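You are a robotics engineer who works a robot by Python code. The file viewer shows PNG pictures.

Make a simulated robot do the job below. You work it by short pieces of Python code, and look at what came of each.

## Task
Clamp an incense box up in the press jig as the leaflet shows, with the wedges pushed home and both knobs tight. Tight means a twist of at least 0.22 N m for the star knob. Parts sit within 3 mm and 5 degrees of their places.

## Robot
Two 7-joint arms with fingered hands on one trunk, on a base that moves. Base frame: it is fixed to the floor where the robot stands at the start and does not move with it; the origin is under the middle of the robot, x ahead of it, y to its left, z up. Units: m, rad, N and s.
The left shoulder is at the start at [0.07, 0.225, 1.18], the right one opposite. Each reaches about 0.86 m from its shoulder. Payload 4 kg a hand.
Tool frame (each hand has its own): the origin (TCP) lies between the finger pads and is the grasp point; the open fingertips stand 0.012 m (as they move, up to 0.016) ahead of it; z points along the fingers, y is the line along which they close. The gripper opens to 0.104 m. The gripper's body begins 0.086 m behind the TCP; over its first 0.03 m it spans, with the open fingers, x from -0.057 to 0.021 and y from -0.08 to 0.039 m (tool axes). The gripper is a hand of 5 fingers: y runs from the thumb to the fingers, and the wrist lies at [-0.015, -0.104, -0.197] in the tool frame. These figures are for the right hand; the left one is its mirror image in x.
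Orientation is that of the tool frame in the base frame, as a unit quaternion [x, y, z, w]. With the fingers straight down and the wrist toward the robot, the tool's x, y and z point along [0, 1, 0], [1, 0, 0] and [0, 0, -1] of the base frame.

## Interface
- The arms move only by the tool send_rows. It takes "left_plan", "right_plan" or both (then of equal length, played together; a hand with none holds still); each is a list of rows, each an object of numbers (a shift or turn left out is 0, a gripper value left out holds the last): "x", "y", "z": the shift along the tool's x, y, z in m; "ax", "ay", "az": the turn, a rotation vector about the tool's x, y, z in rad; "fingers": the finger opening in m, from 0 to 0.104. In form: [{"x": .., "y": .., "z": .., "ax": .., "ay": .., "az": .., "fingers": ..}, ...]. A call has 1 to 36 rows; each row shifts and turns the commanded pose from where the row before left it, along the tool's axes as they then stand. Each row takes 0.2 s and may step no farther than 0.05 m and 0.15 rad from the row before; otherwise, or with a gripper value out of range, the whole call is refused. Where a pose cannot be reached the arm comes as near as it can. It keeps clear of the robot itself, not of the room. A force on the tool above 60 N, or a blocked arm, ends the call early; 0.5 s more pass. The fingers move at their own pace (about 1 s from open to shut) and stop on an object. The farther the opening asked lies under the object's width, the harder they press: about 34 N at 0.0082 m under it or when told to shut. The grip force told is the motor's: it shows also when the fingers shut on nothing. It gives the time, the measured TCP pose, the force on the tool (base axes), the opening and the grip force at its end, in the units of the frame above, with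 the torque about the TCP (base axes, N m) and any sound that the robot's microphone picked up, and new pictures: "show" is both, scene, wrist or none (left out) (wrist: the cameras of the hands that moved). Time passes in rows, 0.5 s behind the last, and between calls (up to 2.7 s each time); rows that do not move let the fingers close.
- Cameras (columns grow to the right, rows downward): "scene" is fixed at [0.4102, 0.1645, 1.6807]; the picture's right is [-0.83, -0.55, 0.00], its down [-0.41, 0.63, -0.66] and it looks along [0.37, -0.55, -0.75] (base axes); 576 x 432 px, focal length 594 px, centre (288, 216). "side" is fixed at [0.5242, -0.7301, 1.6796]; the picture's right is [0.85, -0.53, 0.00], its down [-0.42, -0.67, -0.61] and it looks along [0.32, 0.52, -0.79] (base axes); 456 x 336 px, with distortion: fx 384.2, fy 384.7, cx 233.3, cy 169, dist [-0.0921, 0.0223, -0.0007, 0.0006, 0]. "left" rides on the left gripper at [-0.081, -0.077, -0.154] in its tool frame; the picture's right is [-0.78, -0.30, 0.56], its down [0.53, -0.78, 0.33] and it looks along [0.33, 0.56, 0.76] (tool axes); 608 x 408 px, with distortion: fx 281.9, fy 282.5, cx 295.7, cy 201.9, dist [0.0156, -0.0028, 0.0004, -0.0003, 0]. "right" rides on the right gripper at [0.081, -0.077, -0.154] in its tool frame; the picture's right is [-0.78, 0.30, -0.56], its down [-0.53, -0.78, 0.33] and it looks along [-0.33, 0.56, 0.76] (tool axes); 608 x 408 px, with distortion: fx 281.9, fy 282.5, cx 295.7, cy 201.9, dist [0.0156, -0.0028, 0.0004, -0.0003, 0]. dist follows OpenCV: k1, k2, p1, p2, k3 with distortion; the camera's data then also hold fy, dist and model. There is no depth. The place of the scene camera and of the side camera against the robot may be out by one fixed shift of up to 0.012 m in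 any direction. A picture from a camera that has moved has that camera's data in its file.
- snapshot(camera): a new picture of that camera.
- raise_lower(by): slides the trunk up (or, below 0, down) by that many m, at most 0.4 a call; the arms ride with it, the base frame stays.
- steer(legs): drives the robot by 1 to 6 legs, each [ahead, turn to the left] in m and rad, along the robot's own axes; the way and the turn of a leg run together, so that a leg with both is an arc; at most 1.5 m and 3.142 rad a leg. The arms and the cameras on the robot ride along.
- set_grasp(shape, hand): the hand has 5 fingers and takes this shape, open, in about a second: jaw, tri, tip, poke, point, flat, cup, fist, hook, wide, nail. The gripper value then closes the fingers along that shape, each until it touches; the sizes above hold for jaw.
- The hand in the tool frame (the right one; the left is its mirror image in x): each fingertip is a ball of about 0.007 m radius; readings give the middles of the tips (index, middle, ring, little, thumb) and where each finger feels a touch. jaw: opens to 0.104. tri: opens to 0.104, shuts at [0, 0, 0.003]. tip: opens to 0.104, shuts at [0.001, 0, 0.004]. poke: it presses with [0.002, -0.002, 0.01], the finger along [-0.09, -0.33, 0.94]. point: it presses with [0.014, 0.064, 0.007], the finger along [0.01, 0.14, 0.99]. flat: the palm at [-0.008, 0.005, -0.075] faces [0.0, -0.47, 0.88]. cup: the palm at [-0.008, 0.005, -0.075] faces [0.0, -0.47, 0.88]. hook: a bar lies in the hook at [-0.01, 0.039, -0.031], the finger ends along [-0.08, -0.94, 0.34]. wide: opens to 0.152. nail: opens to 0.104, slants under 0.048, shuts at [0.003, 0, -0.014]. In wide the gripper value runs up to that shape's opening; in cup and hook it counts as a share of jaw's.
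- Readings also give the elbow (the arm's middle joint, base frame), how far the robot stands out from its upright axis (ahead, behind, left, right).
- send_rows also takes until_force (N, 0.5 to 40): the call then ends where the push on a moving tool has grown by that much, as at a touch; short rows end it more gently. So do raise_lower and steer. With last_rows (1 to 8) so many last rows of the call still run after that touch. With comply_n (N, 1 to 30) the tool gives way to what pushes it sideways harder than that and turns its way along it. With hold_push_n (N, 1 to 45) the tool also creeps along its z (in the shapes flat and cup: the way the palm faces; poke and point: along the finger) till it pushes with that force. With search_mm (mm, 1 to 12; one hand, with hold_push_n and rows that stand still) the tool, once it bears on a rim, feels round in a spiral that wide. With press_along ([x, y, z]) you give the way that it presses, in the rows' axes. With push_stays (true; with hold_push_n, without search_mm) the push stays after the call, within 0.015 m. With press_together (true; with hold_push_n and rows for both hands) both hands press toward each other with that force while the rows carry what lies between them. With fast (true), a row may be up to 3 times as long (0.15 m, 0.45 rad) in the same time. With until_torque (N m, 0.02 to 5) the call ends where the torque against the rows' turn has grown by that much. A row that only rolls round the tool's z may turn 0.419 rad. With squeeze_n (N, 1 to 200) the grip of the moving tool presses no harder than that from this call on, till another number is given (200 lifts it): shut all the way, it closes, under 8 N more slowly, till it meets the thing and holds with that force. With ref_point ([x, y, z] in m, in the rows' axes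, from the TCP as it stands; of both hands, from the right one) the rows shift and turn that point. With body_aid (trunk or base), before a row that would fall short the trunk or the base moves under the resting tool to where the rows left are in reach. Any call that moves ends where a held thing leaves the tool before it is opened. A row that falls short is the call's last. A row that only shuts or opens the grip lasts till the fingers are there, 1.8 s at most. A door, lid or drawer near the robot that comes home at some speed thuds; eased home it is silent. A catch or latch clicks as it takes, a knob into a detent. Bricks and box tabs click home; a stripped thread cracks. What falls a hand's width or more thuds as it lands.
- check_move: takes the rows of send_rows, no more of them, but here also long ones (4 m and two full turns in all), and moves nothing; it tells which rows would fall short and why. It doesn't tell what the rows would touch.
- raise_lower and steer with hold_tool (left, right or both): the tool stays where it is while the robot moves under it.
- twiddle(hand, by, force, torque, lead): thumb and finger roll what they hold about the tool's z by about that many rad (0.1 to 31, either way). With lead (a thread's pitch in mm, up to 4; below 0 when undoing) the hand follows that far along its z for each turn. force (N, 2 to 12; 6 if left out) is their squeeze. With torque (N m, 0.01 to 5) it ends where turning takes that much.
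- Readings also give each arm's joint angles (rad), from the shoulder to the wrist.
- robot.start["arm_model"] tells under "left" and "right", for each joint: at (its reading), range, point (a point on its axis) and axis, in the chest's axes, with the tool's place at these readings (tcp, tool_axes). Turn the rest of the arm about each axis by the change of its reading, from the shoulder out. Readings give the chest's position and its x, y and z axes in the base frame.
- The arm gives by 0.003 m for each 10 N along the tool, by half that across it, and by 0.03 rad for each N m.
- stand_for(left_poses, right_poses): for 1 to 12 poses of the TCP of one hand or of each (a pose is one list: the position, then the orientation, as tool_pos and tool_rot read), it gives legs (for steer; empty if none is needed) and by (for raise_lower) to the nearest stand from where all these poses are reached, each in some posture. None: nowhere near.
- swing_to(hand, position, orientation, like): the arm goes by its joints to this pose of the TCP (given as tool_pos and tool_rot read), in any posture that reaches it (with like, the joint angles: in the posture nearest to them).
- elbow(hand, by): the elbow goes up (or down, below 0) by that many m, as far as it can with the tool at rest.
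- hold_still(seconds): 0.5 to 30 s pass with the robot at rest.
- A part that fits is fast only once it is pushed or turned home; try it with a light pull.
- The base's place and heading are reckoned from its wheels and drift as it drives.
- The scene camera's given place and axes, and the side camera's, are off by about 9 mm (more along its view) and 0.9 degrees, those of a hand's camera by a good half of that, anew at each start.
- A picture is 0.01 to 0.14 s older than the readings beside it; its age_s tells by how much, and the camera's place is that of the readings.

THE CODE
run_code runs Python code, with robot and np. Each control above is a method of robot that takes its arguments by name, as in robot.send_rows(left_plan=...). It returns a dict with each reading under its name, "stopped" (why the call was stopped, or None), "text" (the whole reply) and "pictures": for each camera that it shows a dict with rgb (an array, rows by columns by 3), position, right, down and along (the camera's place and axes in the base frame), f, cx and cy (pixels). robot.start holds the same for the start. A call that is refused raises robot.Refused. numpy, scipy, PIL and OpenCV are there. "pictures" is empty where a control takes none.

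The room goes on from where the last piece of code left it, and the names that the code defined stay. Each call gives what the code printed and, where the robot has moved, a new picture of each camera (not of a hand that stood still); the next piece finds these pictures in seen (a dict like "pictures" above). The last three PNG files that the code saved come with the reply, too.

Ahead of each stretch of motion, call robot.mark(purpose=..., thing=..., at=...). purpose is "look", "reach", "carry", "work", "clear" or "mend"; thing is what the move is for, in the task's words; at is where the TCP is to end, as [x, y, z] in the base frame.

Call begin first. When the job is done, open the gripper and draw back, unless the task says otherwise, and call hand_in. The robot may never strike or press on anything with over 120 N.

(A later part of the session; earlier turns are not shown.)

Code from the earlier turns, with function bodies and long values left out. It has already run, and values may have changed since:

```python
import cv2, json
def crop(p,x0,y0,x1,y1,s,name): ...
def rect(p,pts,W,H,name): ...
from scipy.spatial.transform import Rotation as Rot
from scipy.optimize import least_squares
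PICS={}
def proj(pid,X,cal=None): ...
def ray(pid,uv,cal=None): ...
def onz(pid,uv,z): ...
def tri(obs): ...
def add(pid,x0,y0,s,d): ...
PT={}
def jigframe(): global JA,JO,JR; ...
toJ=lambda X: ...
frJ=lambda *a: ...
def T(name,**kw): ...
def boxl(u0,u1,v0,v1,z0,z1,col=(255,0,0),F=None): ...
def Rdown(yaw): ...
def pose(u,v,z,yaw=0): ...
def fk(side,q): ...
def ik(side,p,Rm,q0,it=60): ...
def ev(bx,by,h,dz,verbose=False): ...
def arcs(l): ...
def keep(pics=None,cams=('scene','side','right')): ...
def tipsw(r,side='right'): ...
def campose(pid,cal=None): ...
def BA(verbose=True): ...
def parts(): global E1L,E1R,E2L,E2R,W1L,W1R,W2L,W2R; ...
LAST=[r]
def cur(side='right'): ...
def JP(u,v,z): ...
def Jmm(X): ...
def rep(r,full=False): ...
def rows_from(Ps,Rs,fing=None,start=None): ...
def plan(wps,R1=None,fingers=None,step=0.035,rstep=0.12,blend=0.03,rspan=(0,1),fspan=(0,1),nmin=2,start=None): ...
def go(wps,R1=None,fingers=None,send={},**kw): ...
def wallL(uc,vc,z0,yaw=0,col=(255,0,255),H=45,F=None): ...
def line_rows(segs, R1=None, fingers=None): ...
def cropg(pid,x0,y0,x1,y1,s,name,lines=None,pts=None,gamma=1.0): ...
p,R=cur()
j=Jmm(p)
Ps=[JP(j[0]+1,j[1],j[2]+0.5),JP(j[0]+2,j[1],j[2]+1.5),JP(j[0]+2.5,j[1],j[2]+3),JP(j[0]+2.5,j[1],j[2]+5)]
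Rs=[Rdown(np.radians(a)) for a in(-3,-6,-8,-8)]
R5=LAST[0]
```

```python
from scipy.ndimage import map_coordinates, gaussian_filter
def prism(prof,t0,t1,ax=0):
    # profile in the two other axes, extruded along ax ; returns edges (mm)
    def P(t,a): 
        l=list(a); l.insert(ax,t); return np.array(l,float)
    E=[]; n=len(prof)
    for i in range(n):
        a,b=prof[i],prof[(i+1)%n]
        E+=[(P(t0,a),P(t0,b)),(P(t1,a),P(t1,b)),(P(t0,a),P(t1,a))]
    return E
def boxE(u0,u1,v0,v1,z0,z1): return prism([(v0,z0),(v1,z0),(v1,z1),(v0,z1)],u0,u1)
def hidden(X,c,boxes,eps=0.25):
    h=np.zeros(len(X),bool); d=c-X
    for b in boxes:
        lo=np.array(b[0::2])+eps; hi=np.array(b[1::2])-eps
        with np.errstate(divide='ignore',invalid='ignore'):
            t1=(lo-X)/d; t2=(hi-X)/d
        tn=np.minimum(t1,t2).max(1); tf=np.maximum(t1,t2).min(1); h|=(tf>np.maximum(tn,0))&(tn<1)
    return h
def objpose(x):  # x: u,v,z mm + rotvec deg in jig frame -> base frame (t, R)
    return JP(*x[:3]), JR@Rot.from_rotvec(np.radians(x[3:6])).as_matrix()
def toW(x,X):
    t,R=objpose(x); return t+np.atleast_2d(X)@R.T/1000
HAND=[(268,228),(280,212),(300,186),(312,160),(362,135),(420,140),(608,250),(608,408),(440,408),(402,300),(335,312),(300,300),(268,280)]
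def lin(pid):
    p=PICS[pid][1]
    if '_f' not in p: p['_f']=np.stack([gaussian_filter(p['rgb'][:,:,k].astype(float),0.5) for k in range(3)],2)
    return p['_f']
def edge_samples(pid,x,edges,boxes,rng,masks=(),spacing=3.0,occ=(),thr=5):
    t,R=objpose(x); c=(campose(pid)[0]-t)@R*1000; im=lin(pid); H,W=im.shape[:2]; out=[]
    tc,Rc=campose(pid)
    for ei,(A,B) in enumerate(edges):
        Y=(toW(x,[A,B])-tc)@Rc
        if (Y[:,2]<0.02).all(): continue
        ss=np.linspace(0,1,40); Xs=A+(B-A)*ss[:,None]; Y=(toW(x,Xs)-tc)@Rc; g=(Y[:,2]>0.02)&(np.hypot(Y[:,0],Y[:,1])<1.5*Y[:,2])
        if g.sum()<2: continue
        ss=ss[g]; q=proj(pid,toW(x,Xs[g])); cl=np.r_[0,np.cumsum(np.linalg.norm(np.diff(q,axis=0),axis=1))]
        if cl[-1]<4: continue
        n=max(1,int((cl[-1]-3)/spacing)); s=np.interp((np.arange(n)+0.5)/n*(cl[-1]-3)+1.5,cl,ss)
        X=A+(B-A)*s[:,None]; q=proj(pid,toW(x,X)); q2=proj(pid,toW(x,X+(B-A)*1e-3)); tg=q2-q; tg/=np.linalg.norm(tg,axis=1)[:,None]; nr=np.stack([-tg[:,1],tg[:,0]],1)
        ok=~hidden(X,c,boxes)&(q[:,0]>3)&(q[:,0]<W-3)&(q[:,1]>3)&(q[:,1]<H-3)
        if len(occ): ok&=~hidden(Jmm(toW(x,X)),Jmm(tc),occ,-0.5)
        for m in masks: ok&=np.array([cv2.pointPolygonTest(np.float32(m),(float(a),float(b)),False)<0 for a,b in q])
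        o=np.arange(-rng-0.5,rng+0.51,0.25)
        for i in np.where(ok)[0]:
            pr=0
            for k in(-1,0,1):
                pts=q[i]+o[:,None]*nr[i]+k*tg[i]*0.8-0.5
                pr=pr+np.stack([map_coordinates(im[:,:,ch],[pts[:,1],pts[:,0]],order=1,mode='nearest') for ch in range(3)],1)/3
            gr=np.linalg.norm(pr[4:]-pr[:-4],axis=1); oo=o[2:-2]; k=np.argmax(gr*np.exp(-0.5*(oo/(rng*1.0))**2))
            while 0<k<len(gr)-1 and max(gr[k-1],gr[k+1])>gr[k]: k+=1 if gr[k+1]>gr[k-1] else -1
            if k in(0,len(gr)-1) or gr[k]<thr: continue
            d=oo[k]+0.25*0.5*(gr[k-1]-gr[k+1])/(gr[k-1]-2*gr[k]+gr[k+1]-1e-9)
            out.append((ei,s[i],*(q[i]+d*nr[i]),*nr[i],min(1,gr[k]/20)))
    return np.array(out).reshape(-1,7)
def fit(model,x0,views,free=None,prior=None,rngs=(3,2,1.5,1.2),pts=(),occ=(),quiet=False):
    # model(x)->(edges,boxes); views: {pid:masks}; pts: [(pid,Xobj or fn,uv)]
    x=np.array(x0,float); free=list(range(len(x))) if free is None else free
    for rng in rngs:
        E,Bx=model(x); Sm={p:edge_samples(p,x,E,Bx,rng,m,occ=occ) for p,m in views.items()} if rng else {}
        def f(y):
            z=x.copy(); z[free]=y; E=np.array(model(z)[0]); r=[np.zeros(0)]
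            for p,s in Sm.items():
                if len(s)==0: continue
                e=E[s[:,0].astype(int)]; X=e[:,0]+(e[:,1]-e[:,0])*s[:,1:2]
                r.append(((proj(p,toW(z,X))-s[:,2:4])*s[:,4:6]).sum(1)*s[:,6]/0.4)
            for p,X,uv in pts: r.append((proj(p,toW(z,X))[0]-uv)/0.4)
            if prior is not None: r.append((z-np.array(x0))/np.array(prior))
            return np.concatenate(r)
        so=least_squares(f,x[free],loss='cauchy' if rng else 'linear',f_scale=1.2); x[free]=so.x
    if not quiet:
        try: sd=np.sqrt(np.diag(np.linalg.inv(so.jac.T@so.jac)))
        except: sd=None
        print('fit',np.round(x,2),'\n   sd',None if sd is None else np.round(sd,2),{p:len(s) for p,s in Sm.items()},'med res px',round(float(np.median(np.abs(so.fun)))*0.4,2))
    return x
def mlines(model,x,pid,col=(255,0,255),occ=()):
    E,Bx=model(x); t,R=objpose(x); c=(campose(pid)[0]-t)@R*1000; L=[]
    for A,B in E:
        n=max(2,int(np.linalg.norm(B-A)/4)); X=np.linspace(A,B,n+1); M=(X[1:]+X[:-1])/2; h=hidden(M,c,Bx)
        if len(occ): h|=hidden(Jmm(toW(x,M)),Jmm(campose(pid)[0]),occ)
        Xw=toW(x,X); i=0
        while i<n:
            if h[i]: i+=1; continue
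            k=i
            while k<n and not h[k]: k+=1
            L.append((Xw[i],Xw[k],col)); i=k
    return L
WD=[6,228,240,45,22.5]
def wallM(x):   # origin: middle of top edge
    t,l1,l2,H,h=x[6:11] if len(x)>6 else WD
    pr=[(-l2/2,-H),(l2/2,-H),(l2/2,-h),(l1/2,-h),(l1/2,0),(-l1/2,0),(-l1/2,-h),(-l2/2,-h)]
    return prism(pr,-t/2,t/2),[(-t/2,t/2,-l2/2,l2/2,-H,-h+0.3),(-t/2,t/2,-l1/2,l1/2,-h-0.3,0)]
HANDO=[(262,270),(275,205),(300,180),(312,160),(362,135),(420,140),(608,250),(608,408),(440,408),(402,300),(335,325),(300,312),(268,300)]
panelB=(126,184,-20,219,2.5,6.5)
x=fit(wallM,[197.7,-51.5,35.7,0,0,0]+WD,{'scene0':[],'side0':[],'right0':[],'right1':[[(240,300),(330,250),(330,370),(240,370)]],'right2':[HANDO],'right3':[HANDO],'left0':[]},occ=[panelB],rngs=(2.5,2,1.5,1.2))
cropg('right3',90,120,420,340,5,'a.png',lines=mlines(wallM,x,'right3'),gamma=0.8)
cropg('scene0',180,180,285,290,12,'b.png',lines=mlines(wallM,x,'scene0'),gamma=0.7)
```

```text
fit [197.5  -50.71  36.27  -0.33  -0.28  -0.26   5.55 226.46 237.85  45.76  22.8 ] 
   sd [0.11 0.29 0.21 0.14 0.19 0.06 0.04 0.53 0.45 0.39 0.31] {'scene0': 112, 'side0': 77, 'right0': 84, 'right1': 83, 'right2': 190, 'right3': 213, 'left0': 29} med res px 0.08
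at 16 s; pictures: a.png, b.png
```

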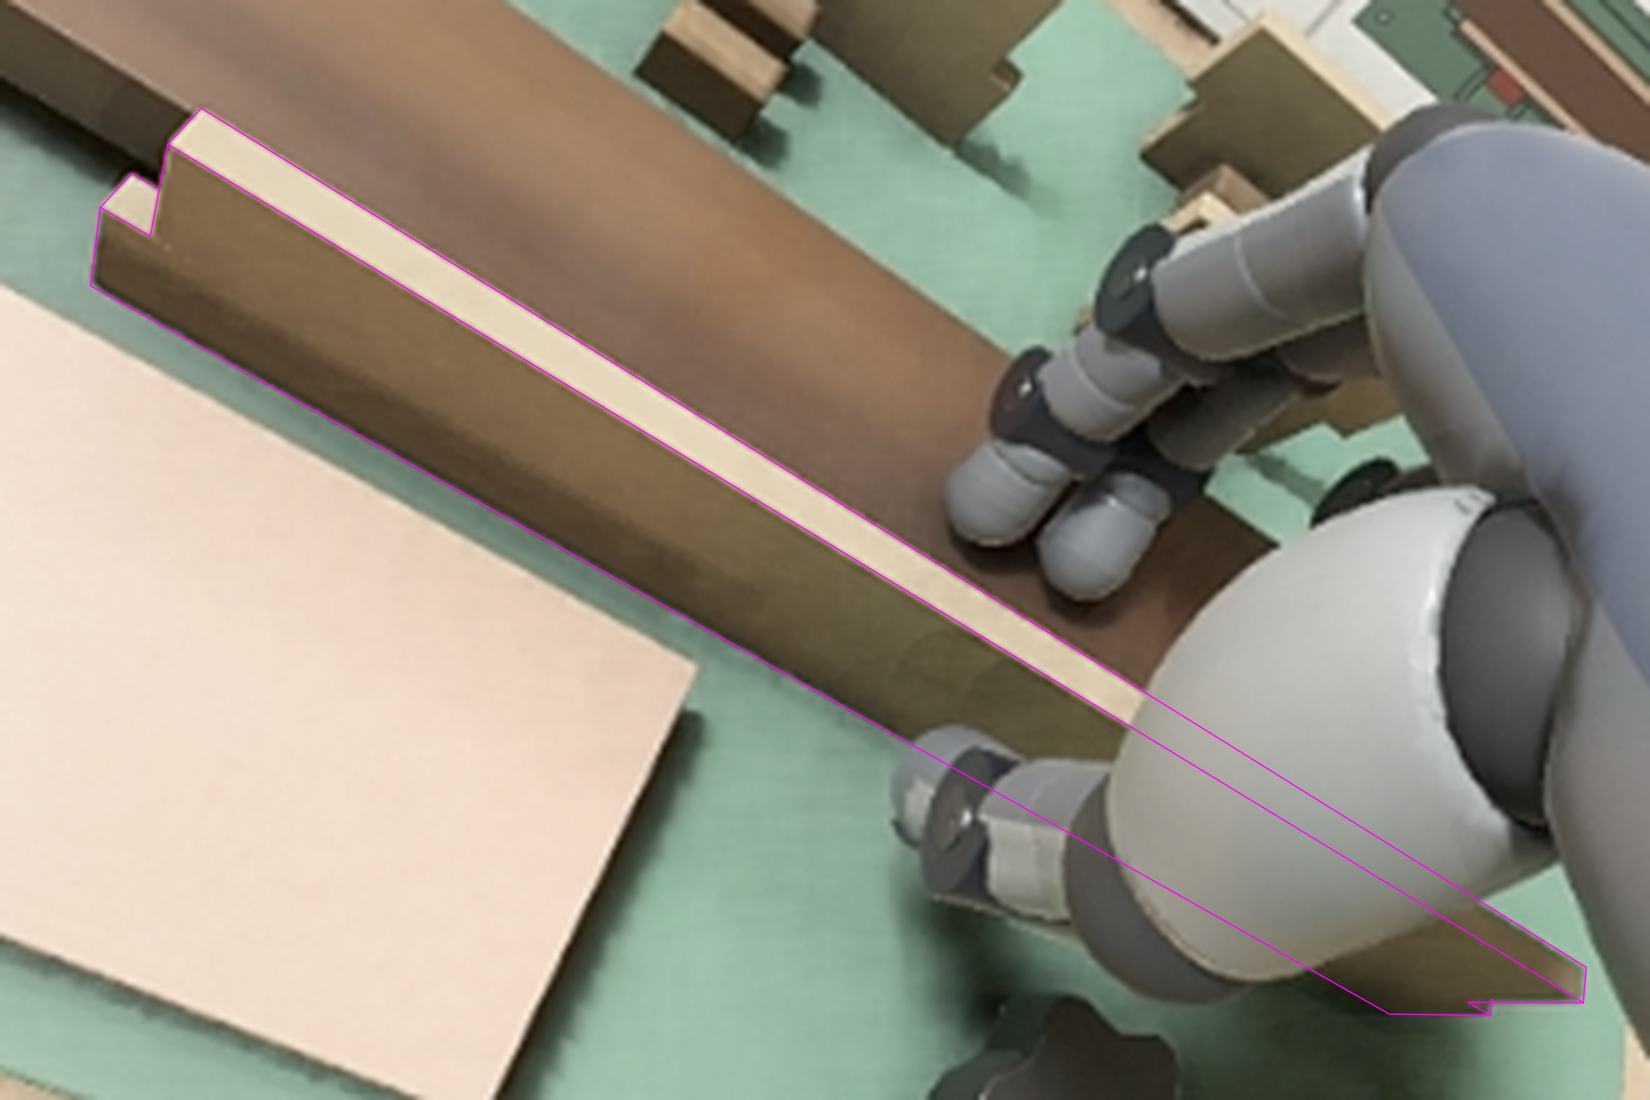

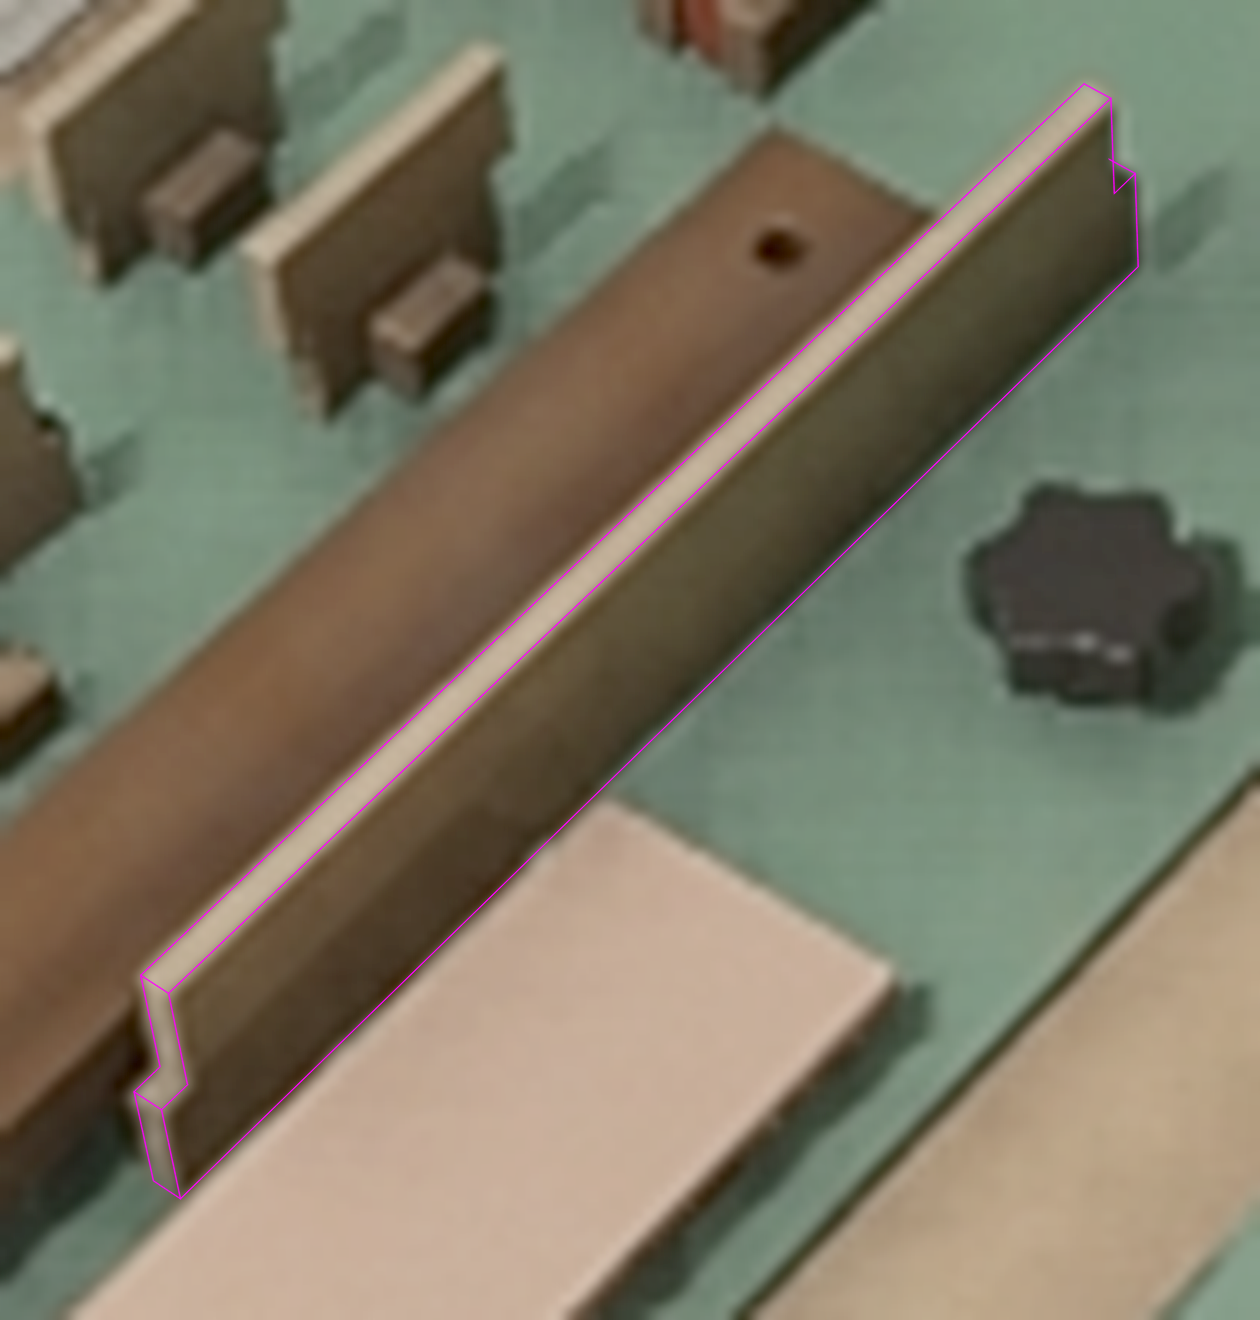

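```python
WD=[5.6,226.6,237.9,46,23]
def cp(x0,y0,s,X,Y): return np.array([x0+X/s,y0+Y/s])
pts=[('right5',[2.8,113.3,0],cp(0,100,4,406,315)),('right5',[-2.8,113.3,0],cp(0,100,4,386,355)),('right5',[-2.8,119,-23],cp(0,100,4,329,403)),('right5',[-2.8,119,-46],cp(0,100,4,329,449)),
     ('scene5',[0,113.3,0],cp(110,170,8,688,727)),('side5',[0,-113.3,0],cp(210,130,8,925,908))]
x=fit(wallM,[197,-51.5,42,0,0,3],{},pts=pts,rngs=(0,),prior=[5,5,5,5,5,5])
def handmask(pid,r):
    # rough outline of the hand and wrist in a fixed camera
    R=Rot.from_quat(r['right_tool_rot']).as_matrix(); p=np.array(r['right_tool_pos'])
    P=[(a,b,0.012) for a in(-.018,.018) for b in(-.02,.018)]+[(a,b,-0.07) for a in(-.055,.025) for b in(-.055,.045)]+[(a,b,-0.22) for a in(-.07,.1) for b in(-.16,-.02)]+[(0.1,-.06,-.13),(0.06,-.1,-.13)]
    return cv2.convexHull(np.float32(proj(pid,p+np.array(P)@R.T)))[:,0].tolist()
def inhand(x,r):
    t,R=objpose(x); Rt=Rot.from_quat(r['right_tool_rot']).as_matrix(); return Rt.T@(t-np.array(r['right_tool_pos'])),Rt.T@R
xa=fit(wallM,x,{'right5':[HAND]},rngs=(3,2,1.5,1.2))
xb=fit(wallM,x,{'right5':[HAND],'scene5':[handmask('scene5',R5)],'side5':[handmask('side5',R5)]},rngs=(3,2,1.5,1.2))
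for xx in(xa,xb):
    t,R=inhand(xx,R5); print(t*1000,np.degrees(Rot.from_matrix(np.array([[0,1,0],[1,0,0],[0,0,-1.]])@R).as_rotvec()))
cropg('right5',60,140,420,320,4.5,'a.png',lines=mlines(wallM,xb,'right5'),gamma=0.8)
cropg('scene5',180,180,285,290,12,'b.png',lines=mlines(wallM,xb,'scene5'),gamma=0.7)
```

```text
fit [197.93 -51.2   41.92   1.05  -0.39   4.53] 
   sd [0.73 0.19 1.24 0.26 0.36 0.29] {} med res px 0.12
fit [196.98 -50.86  40.13   0.9    0.7    3.61] 
   sd [0.43 0.19 1.16 0.27 0.15 0.11] {'right5': 194} med res px 0.08
fit [196.4  -50.98  41.92   0.63   0.5    3.57] 
   sd [0.25 0.13 0.64 0.24 0.1  0.1 ] {'right5': 196, 'scene5': 45, 'side5': 32} med res px 0.1
[ 0.4747 -3.0834 -1.135 ] [ 0.7656  0.5245 11.7548]
[ 0.2686 -3.6506 -2.9253] [ 0.5081  0.3059 11.7067]
at 16 s; pictures: a.png, b.png
```

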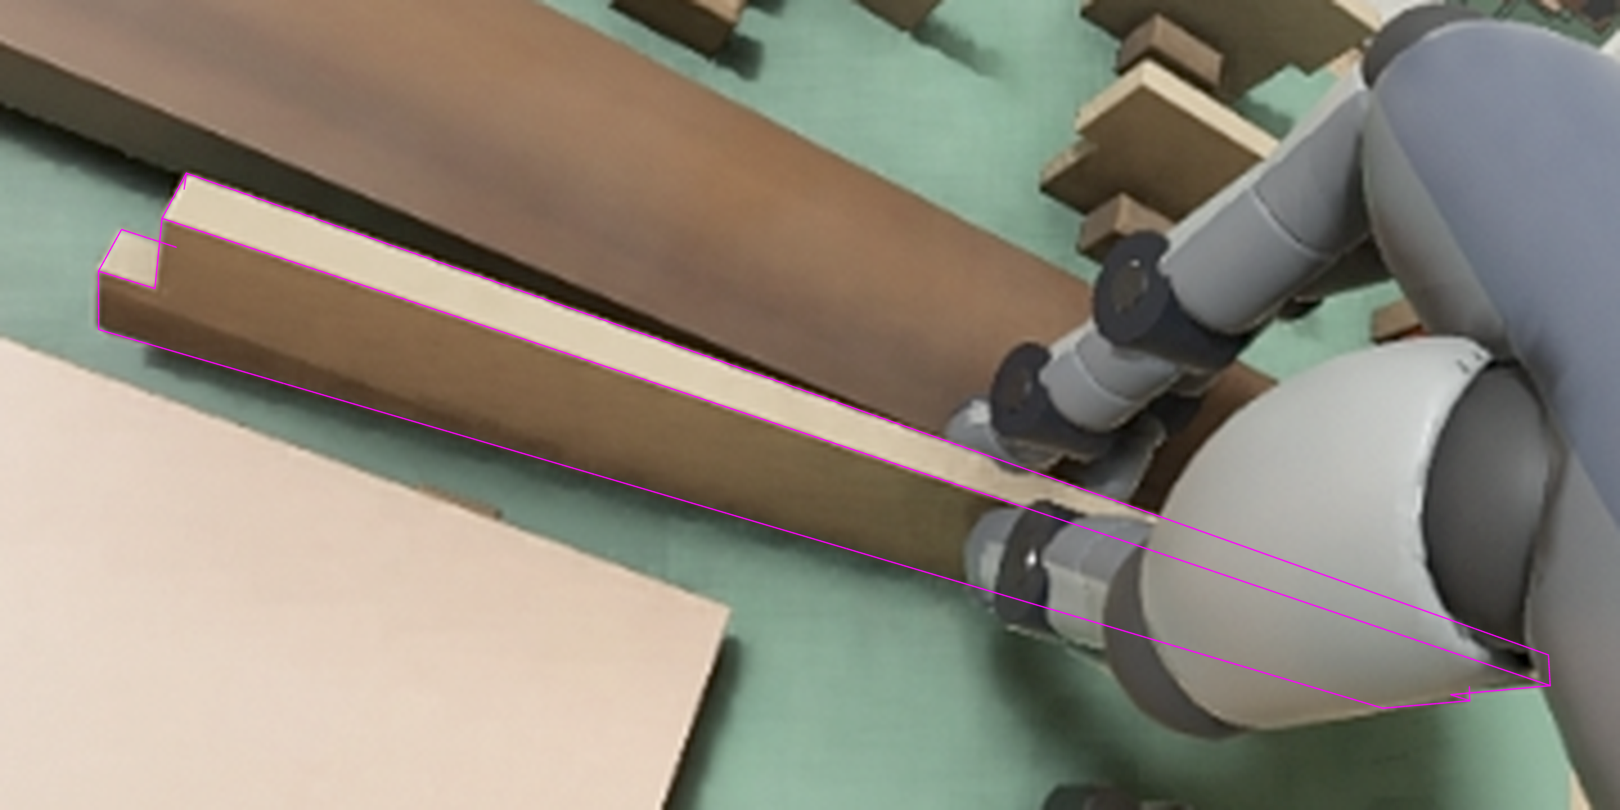

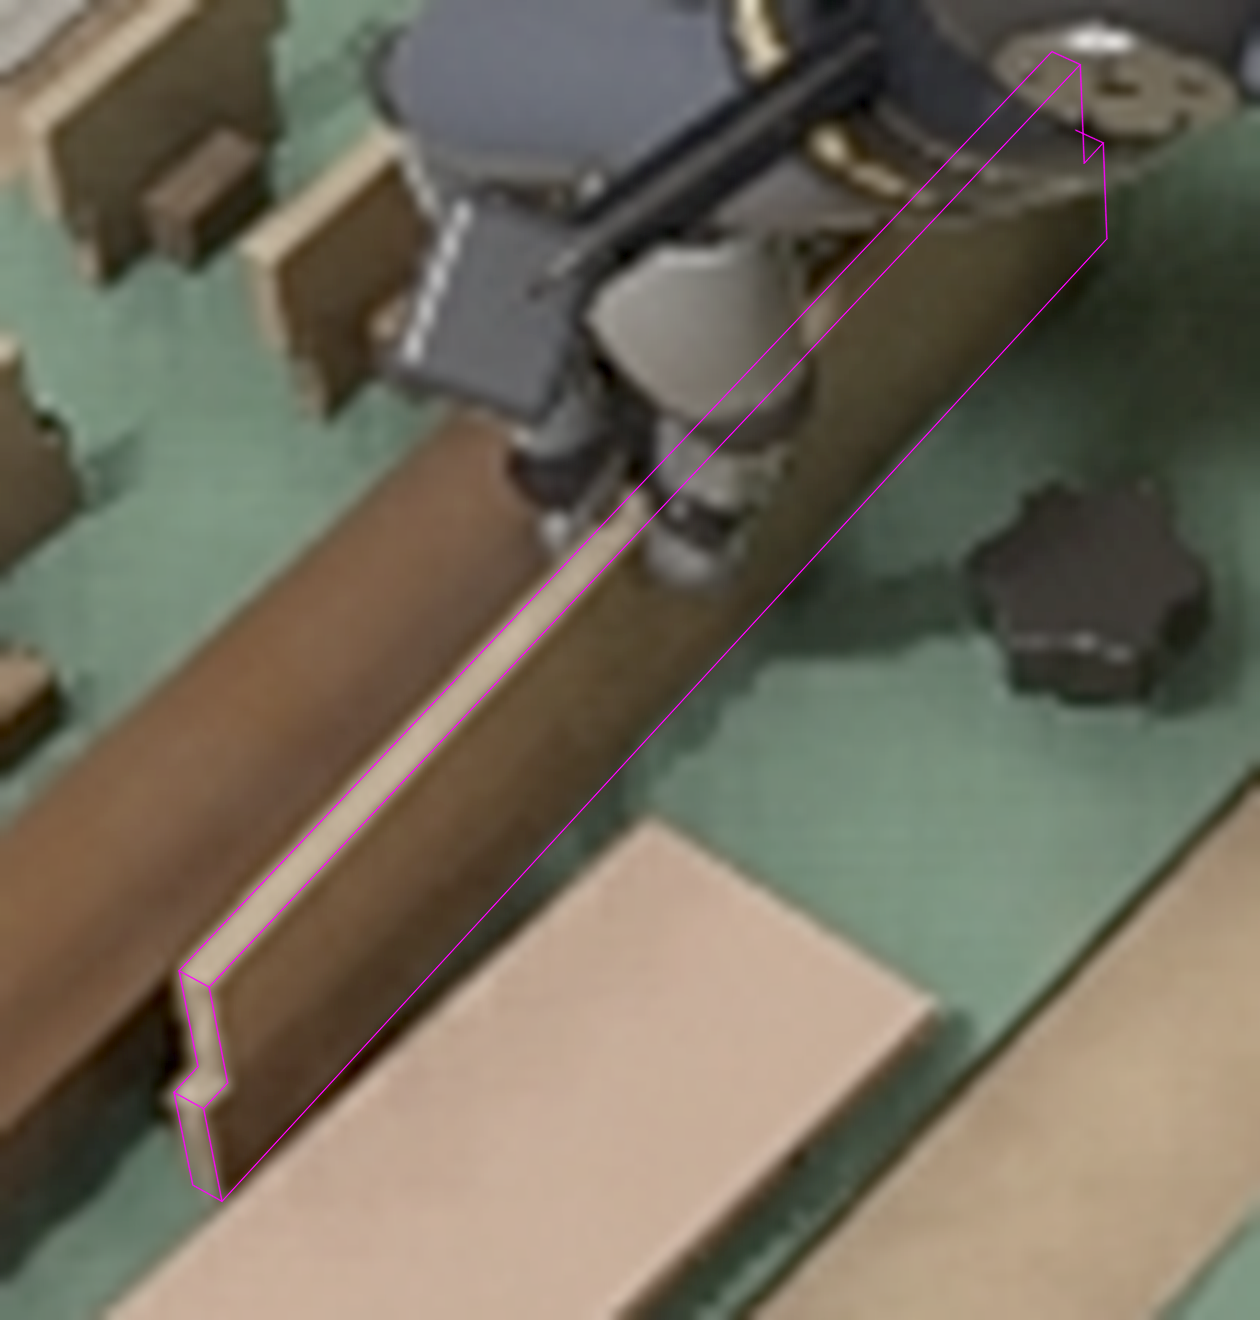

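```python
def tool_for(xo,H):
    t,R=objpose(xo); Rt=R@H[1].T; return t-Rt@H[0],Rot.from_matrix(Rt)
H=inhand(xb,R5)
P,Q=tool_for([24.5,0,88,0,0,0],H); j=Jmm(cur()[0]); jt=Jmm(P); print(jt)
rows=plan([JP(j[0],j[1],120),JP(jt[0],jt[1],120),P],Q,step=0.035,blend=0.028,rspan=(0.15,0.8))
print(len(rows),robot.check_move(right_plan=rows)['text'])
```

```text
[28.033  -1.031  85.0997]
12 every row is in reach
right fingertips at the last pose, as now bent (base frame): [[0.75, -0.316, 0.878], [0.749, -0.335, 0.879], [0.733, -0.348, 0.948], [0.73, -0.359, 0.954], [0.735, -0.324, 0.879]]
at 16 s; pictures: scene, side
```

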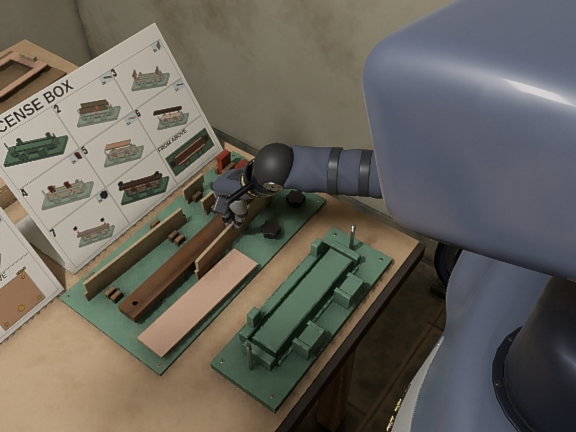

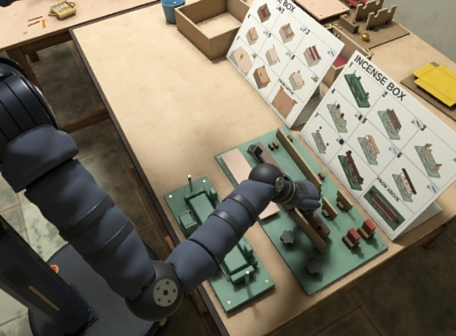

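```python
r=go([JP(j[0],j[1],130),JP(jt[0],jt[1],130),P],Q,step=0.03,blend=0.028,rspan=(0.15,0.75))
```

```text
t 19.1 stopped: None | TCP(J) [28.3 -0.1 86.4] rot(J)deg [ -0.48  -0.17 -11.65] F(J) [-0.3  0.6 -0.5] T [-0.001  0.03  -0.02 ] open 0.0 gripF 14.8
    right_fingertips: [[0.0097, 0.0024, 0.0043], [-0.0076, 0.0069, 0.0035], [-0.0249, -0.0044, -0.0656], [-0.0369, -0.0062, -0.0708], [0.0007, -0.0102, 0.0026]]
    right_touch: [[0.0093, -0.0015, 0.0036], [-0.0092, 0.0016, 0.0041], -, -, [0.0008, -0.0055, 0.0046]]
    right_joint angles: [-0.583, 0.838, 0.051, 2.309, 0.141, -1.22, 1.065]
    right_elbow: [0.4001, -0.5083, 1.0962]
    right joints allow a turn about the tool's z of: [1.571, -0.873]
    trunk travel left (down, up): [-0.787, 0.153]
at 19 s; pictures: scene, right, side
```

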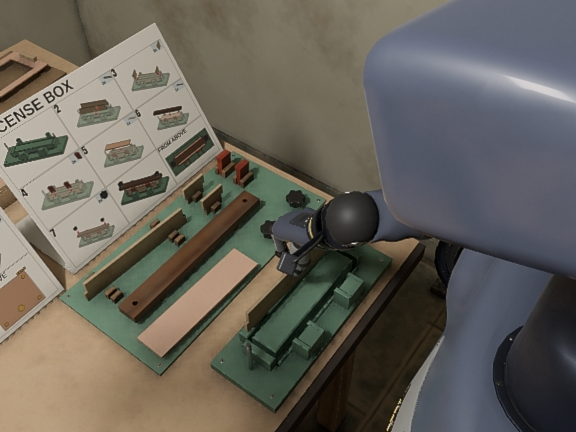

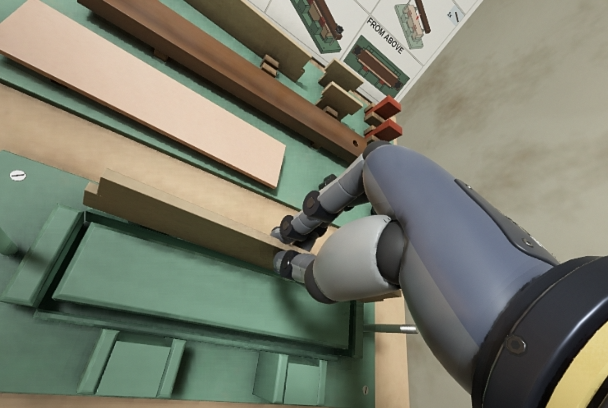

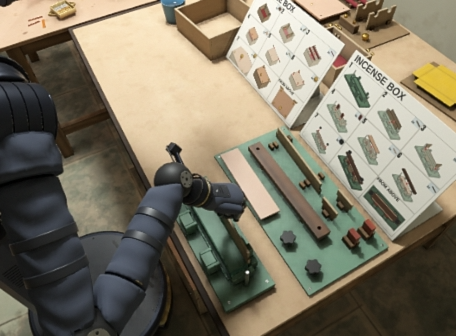

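```python
n=keep(); R6=LAST[0]
L=boxl(-22.7,22.7,-113.3,113.3,0,28)+boxl(29.5,45,-119,119,0,24)+boxl(-28.5,28.5,120.5,134,0,24)+boxl(-28.5,28.5,-134,-120.5,0,24)
cropg('right6',0,140,220,408,6,'a.png',pts=list(PT.values()),gamma=0.65)
cropg('right6',200,230,440,408,7,'b.png',pts=list(PT.values()),gamma=0.6)
cropg('right6',0,140,440,408,3.8,'c.png',lines=L,gamma=0.65)
```

```text
kept ['scene6', 'side6', 'right6']
at 19 s; pictures: a.png, b.png, c.png
```

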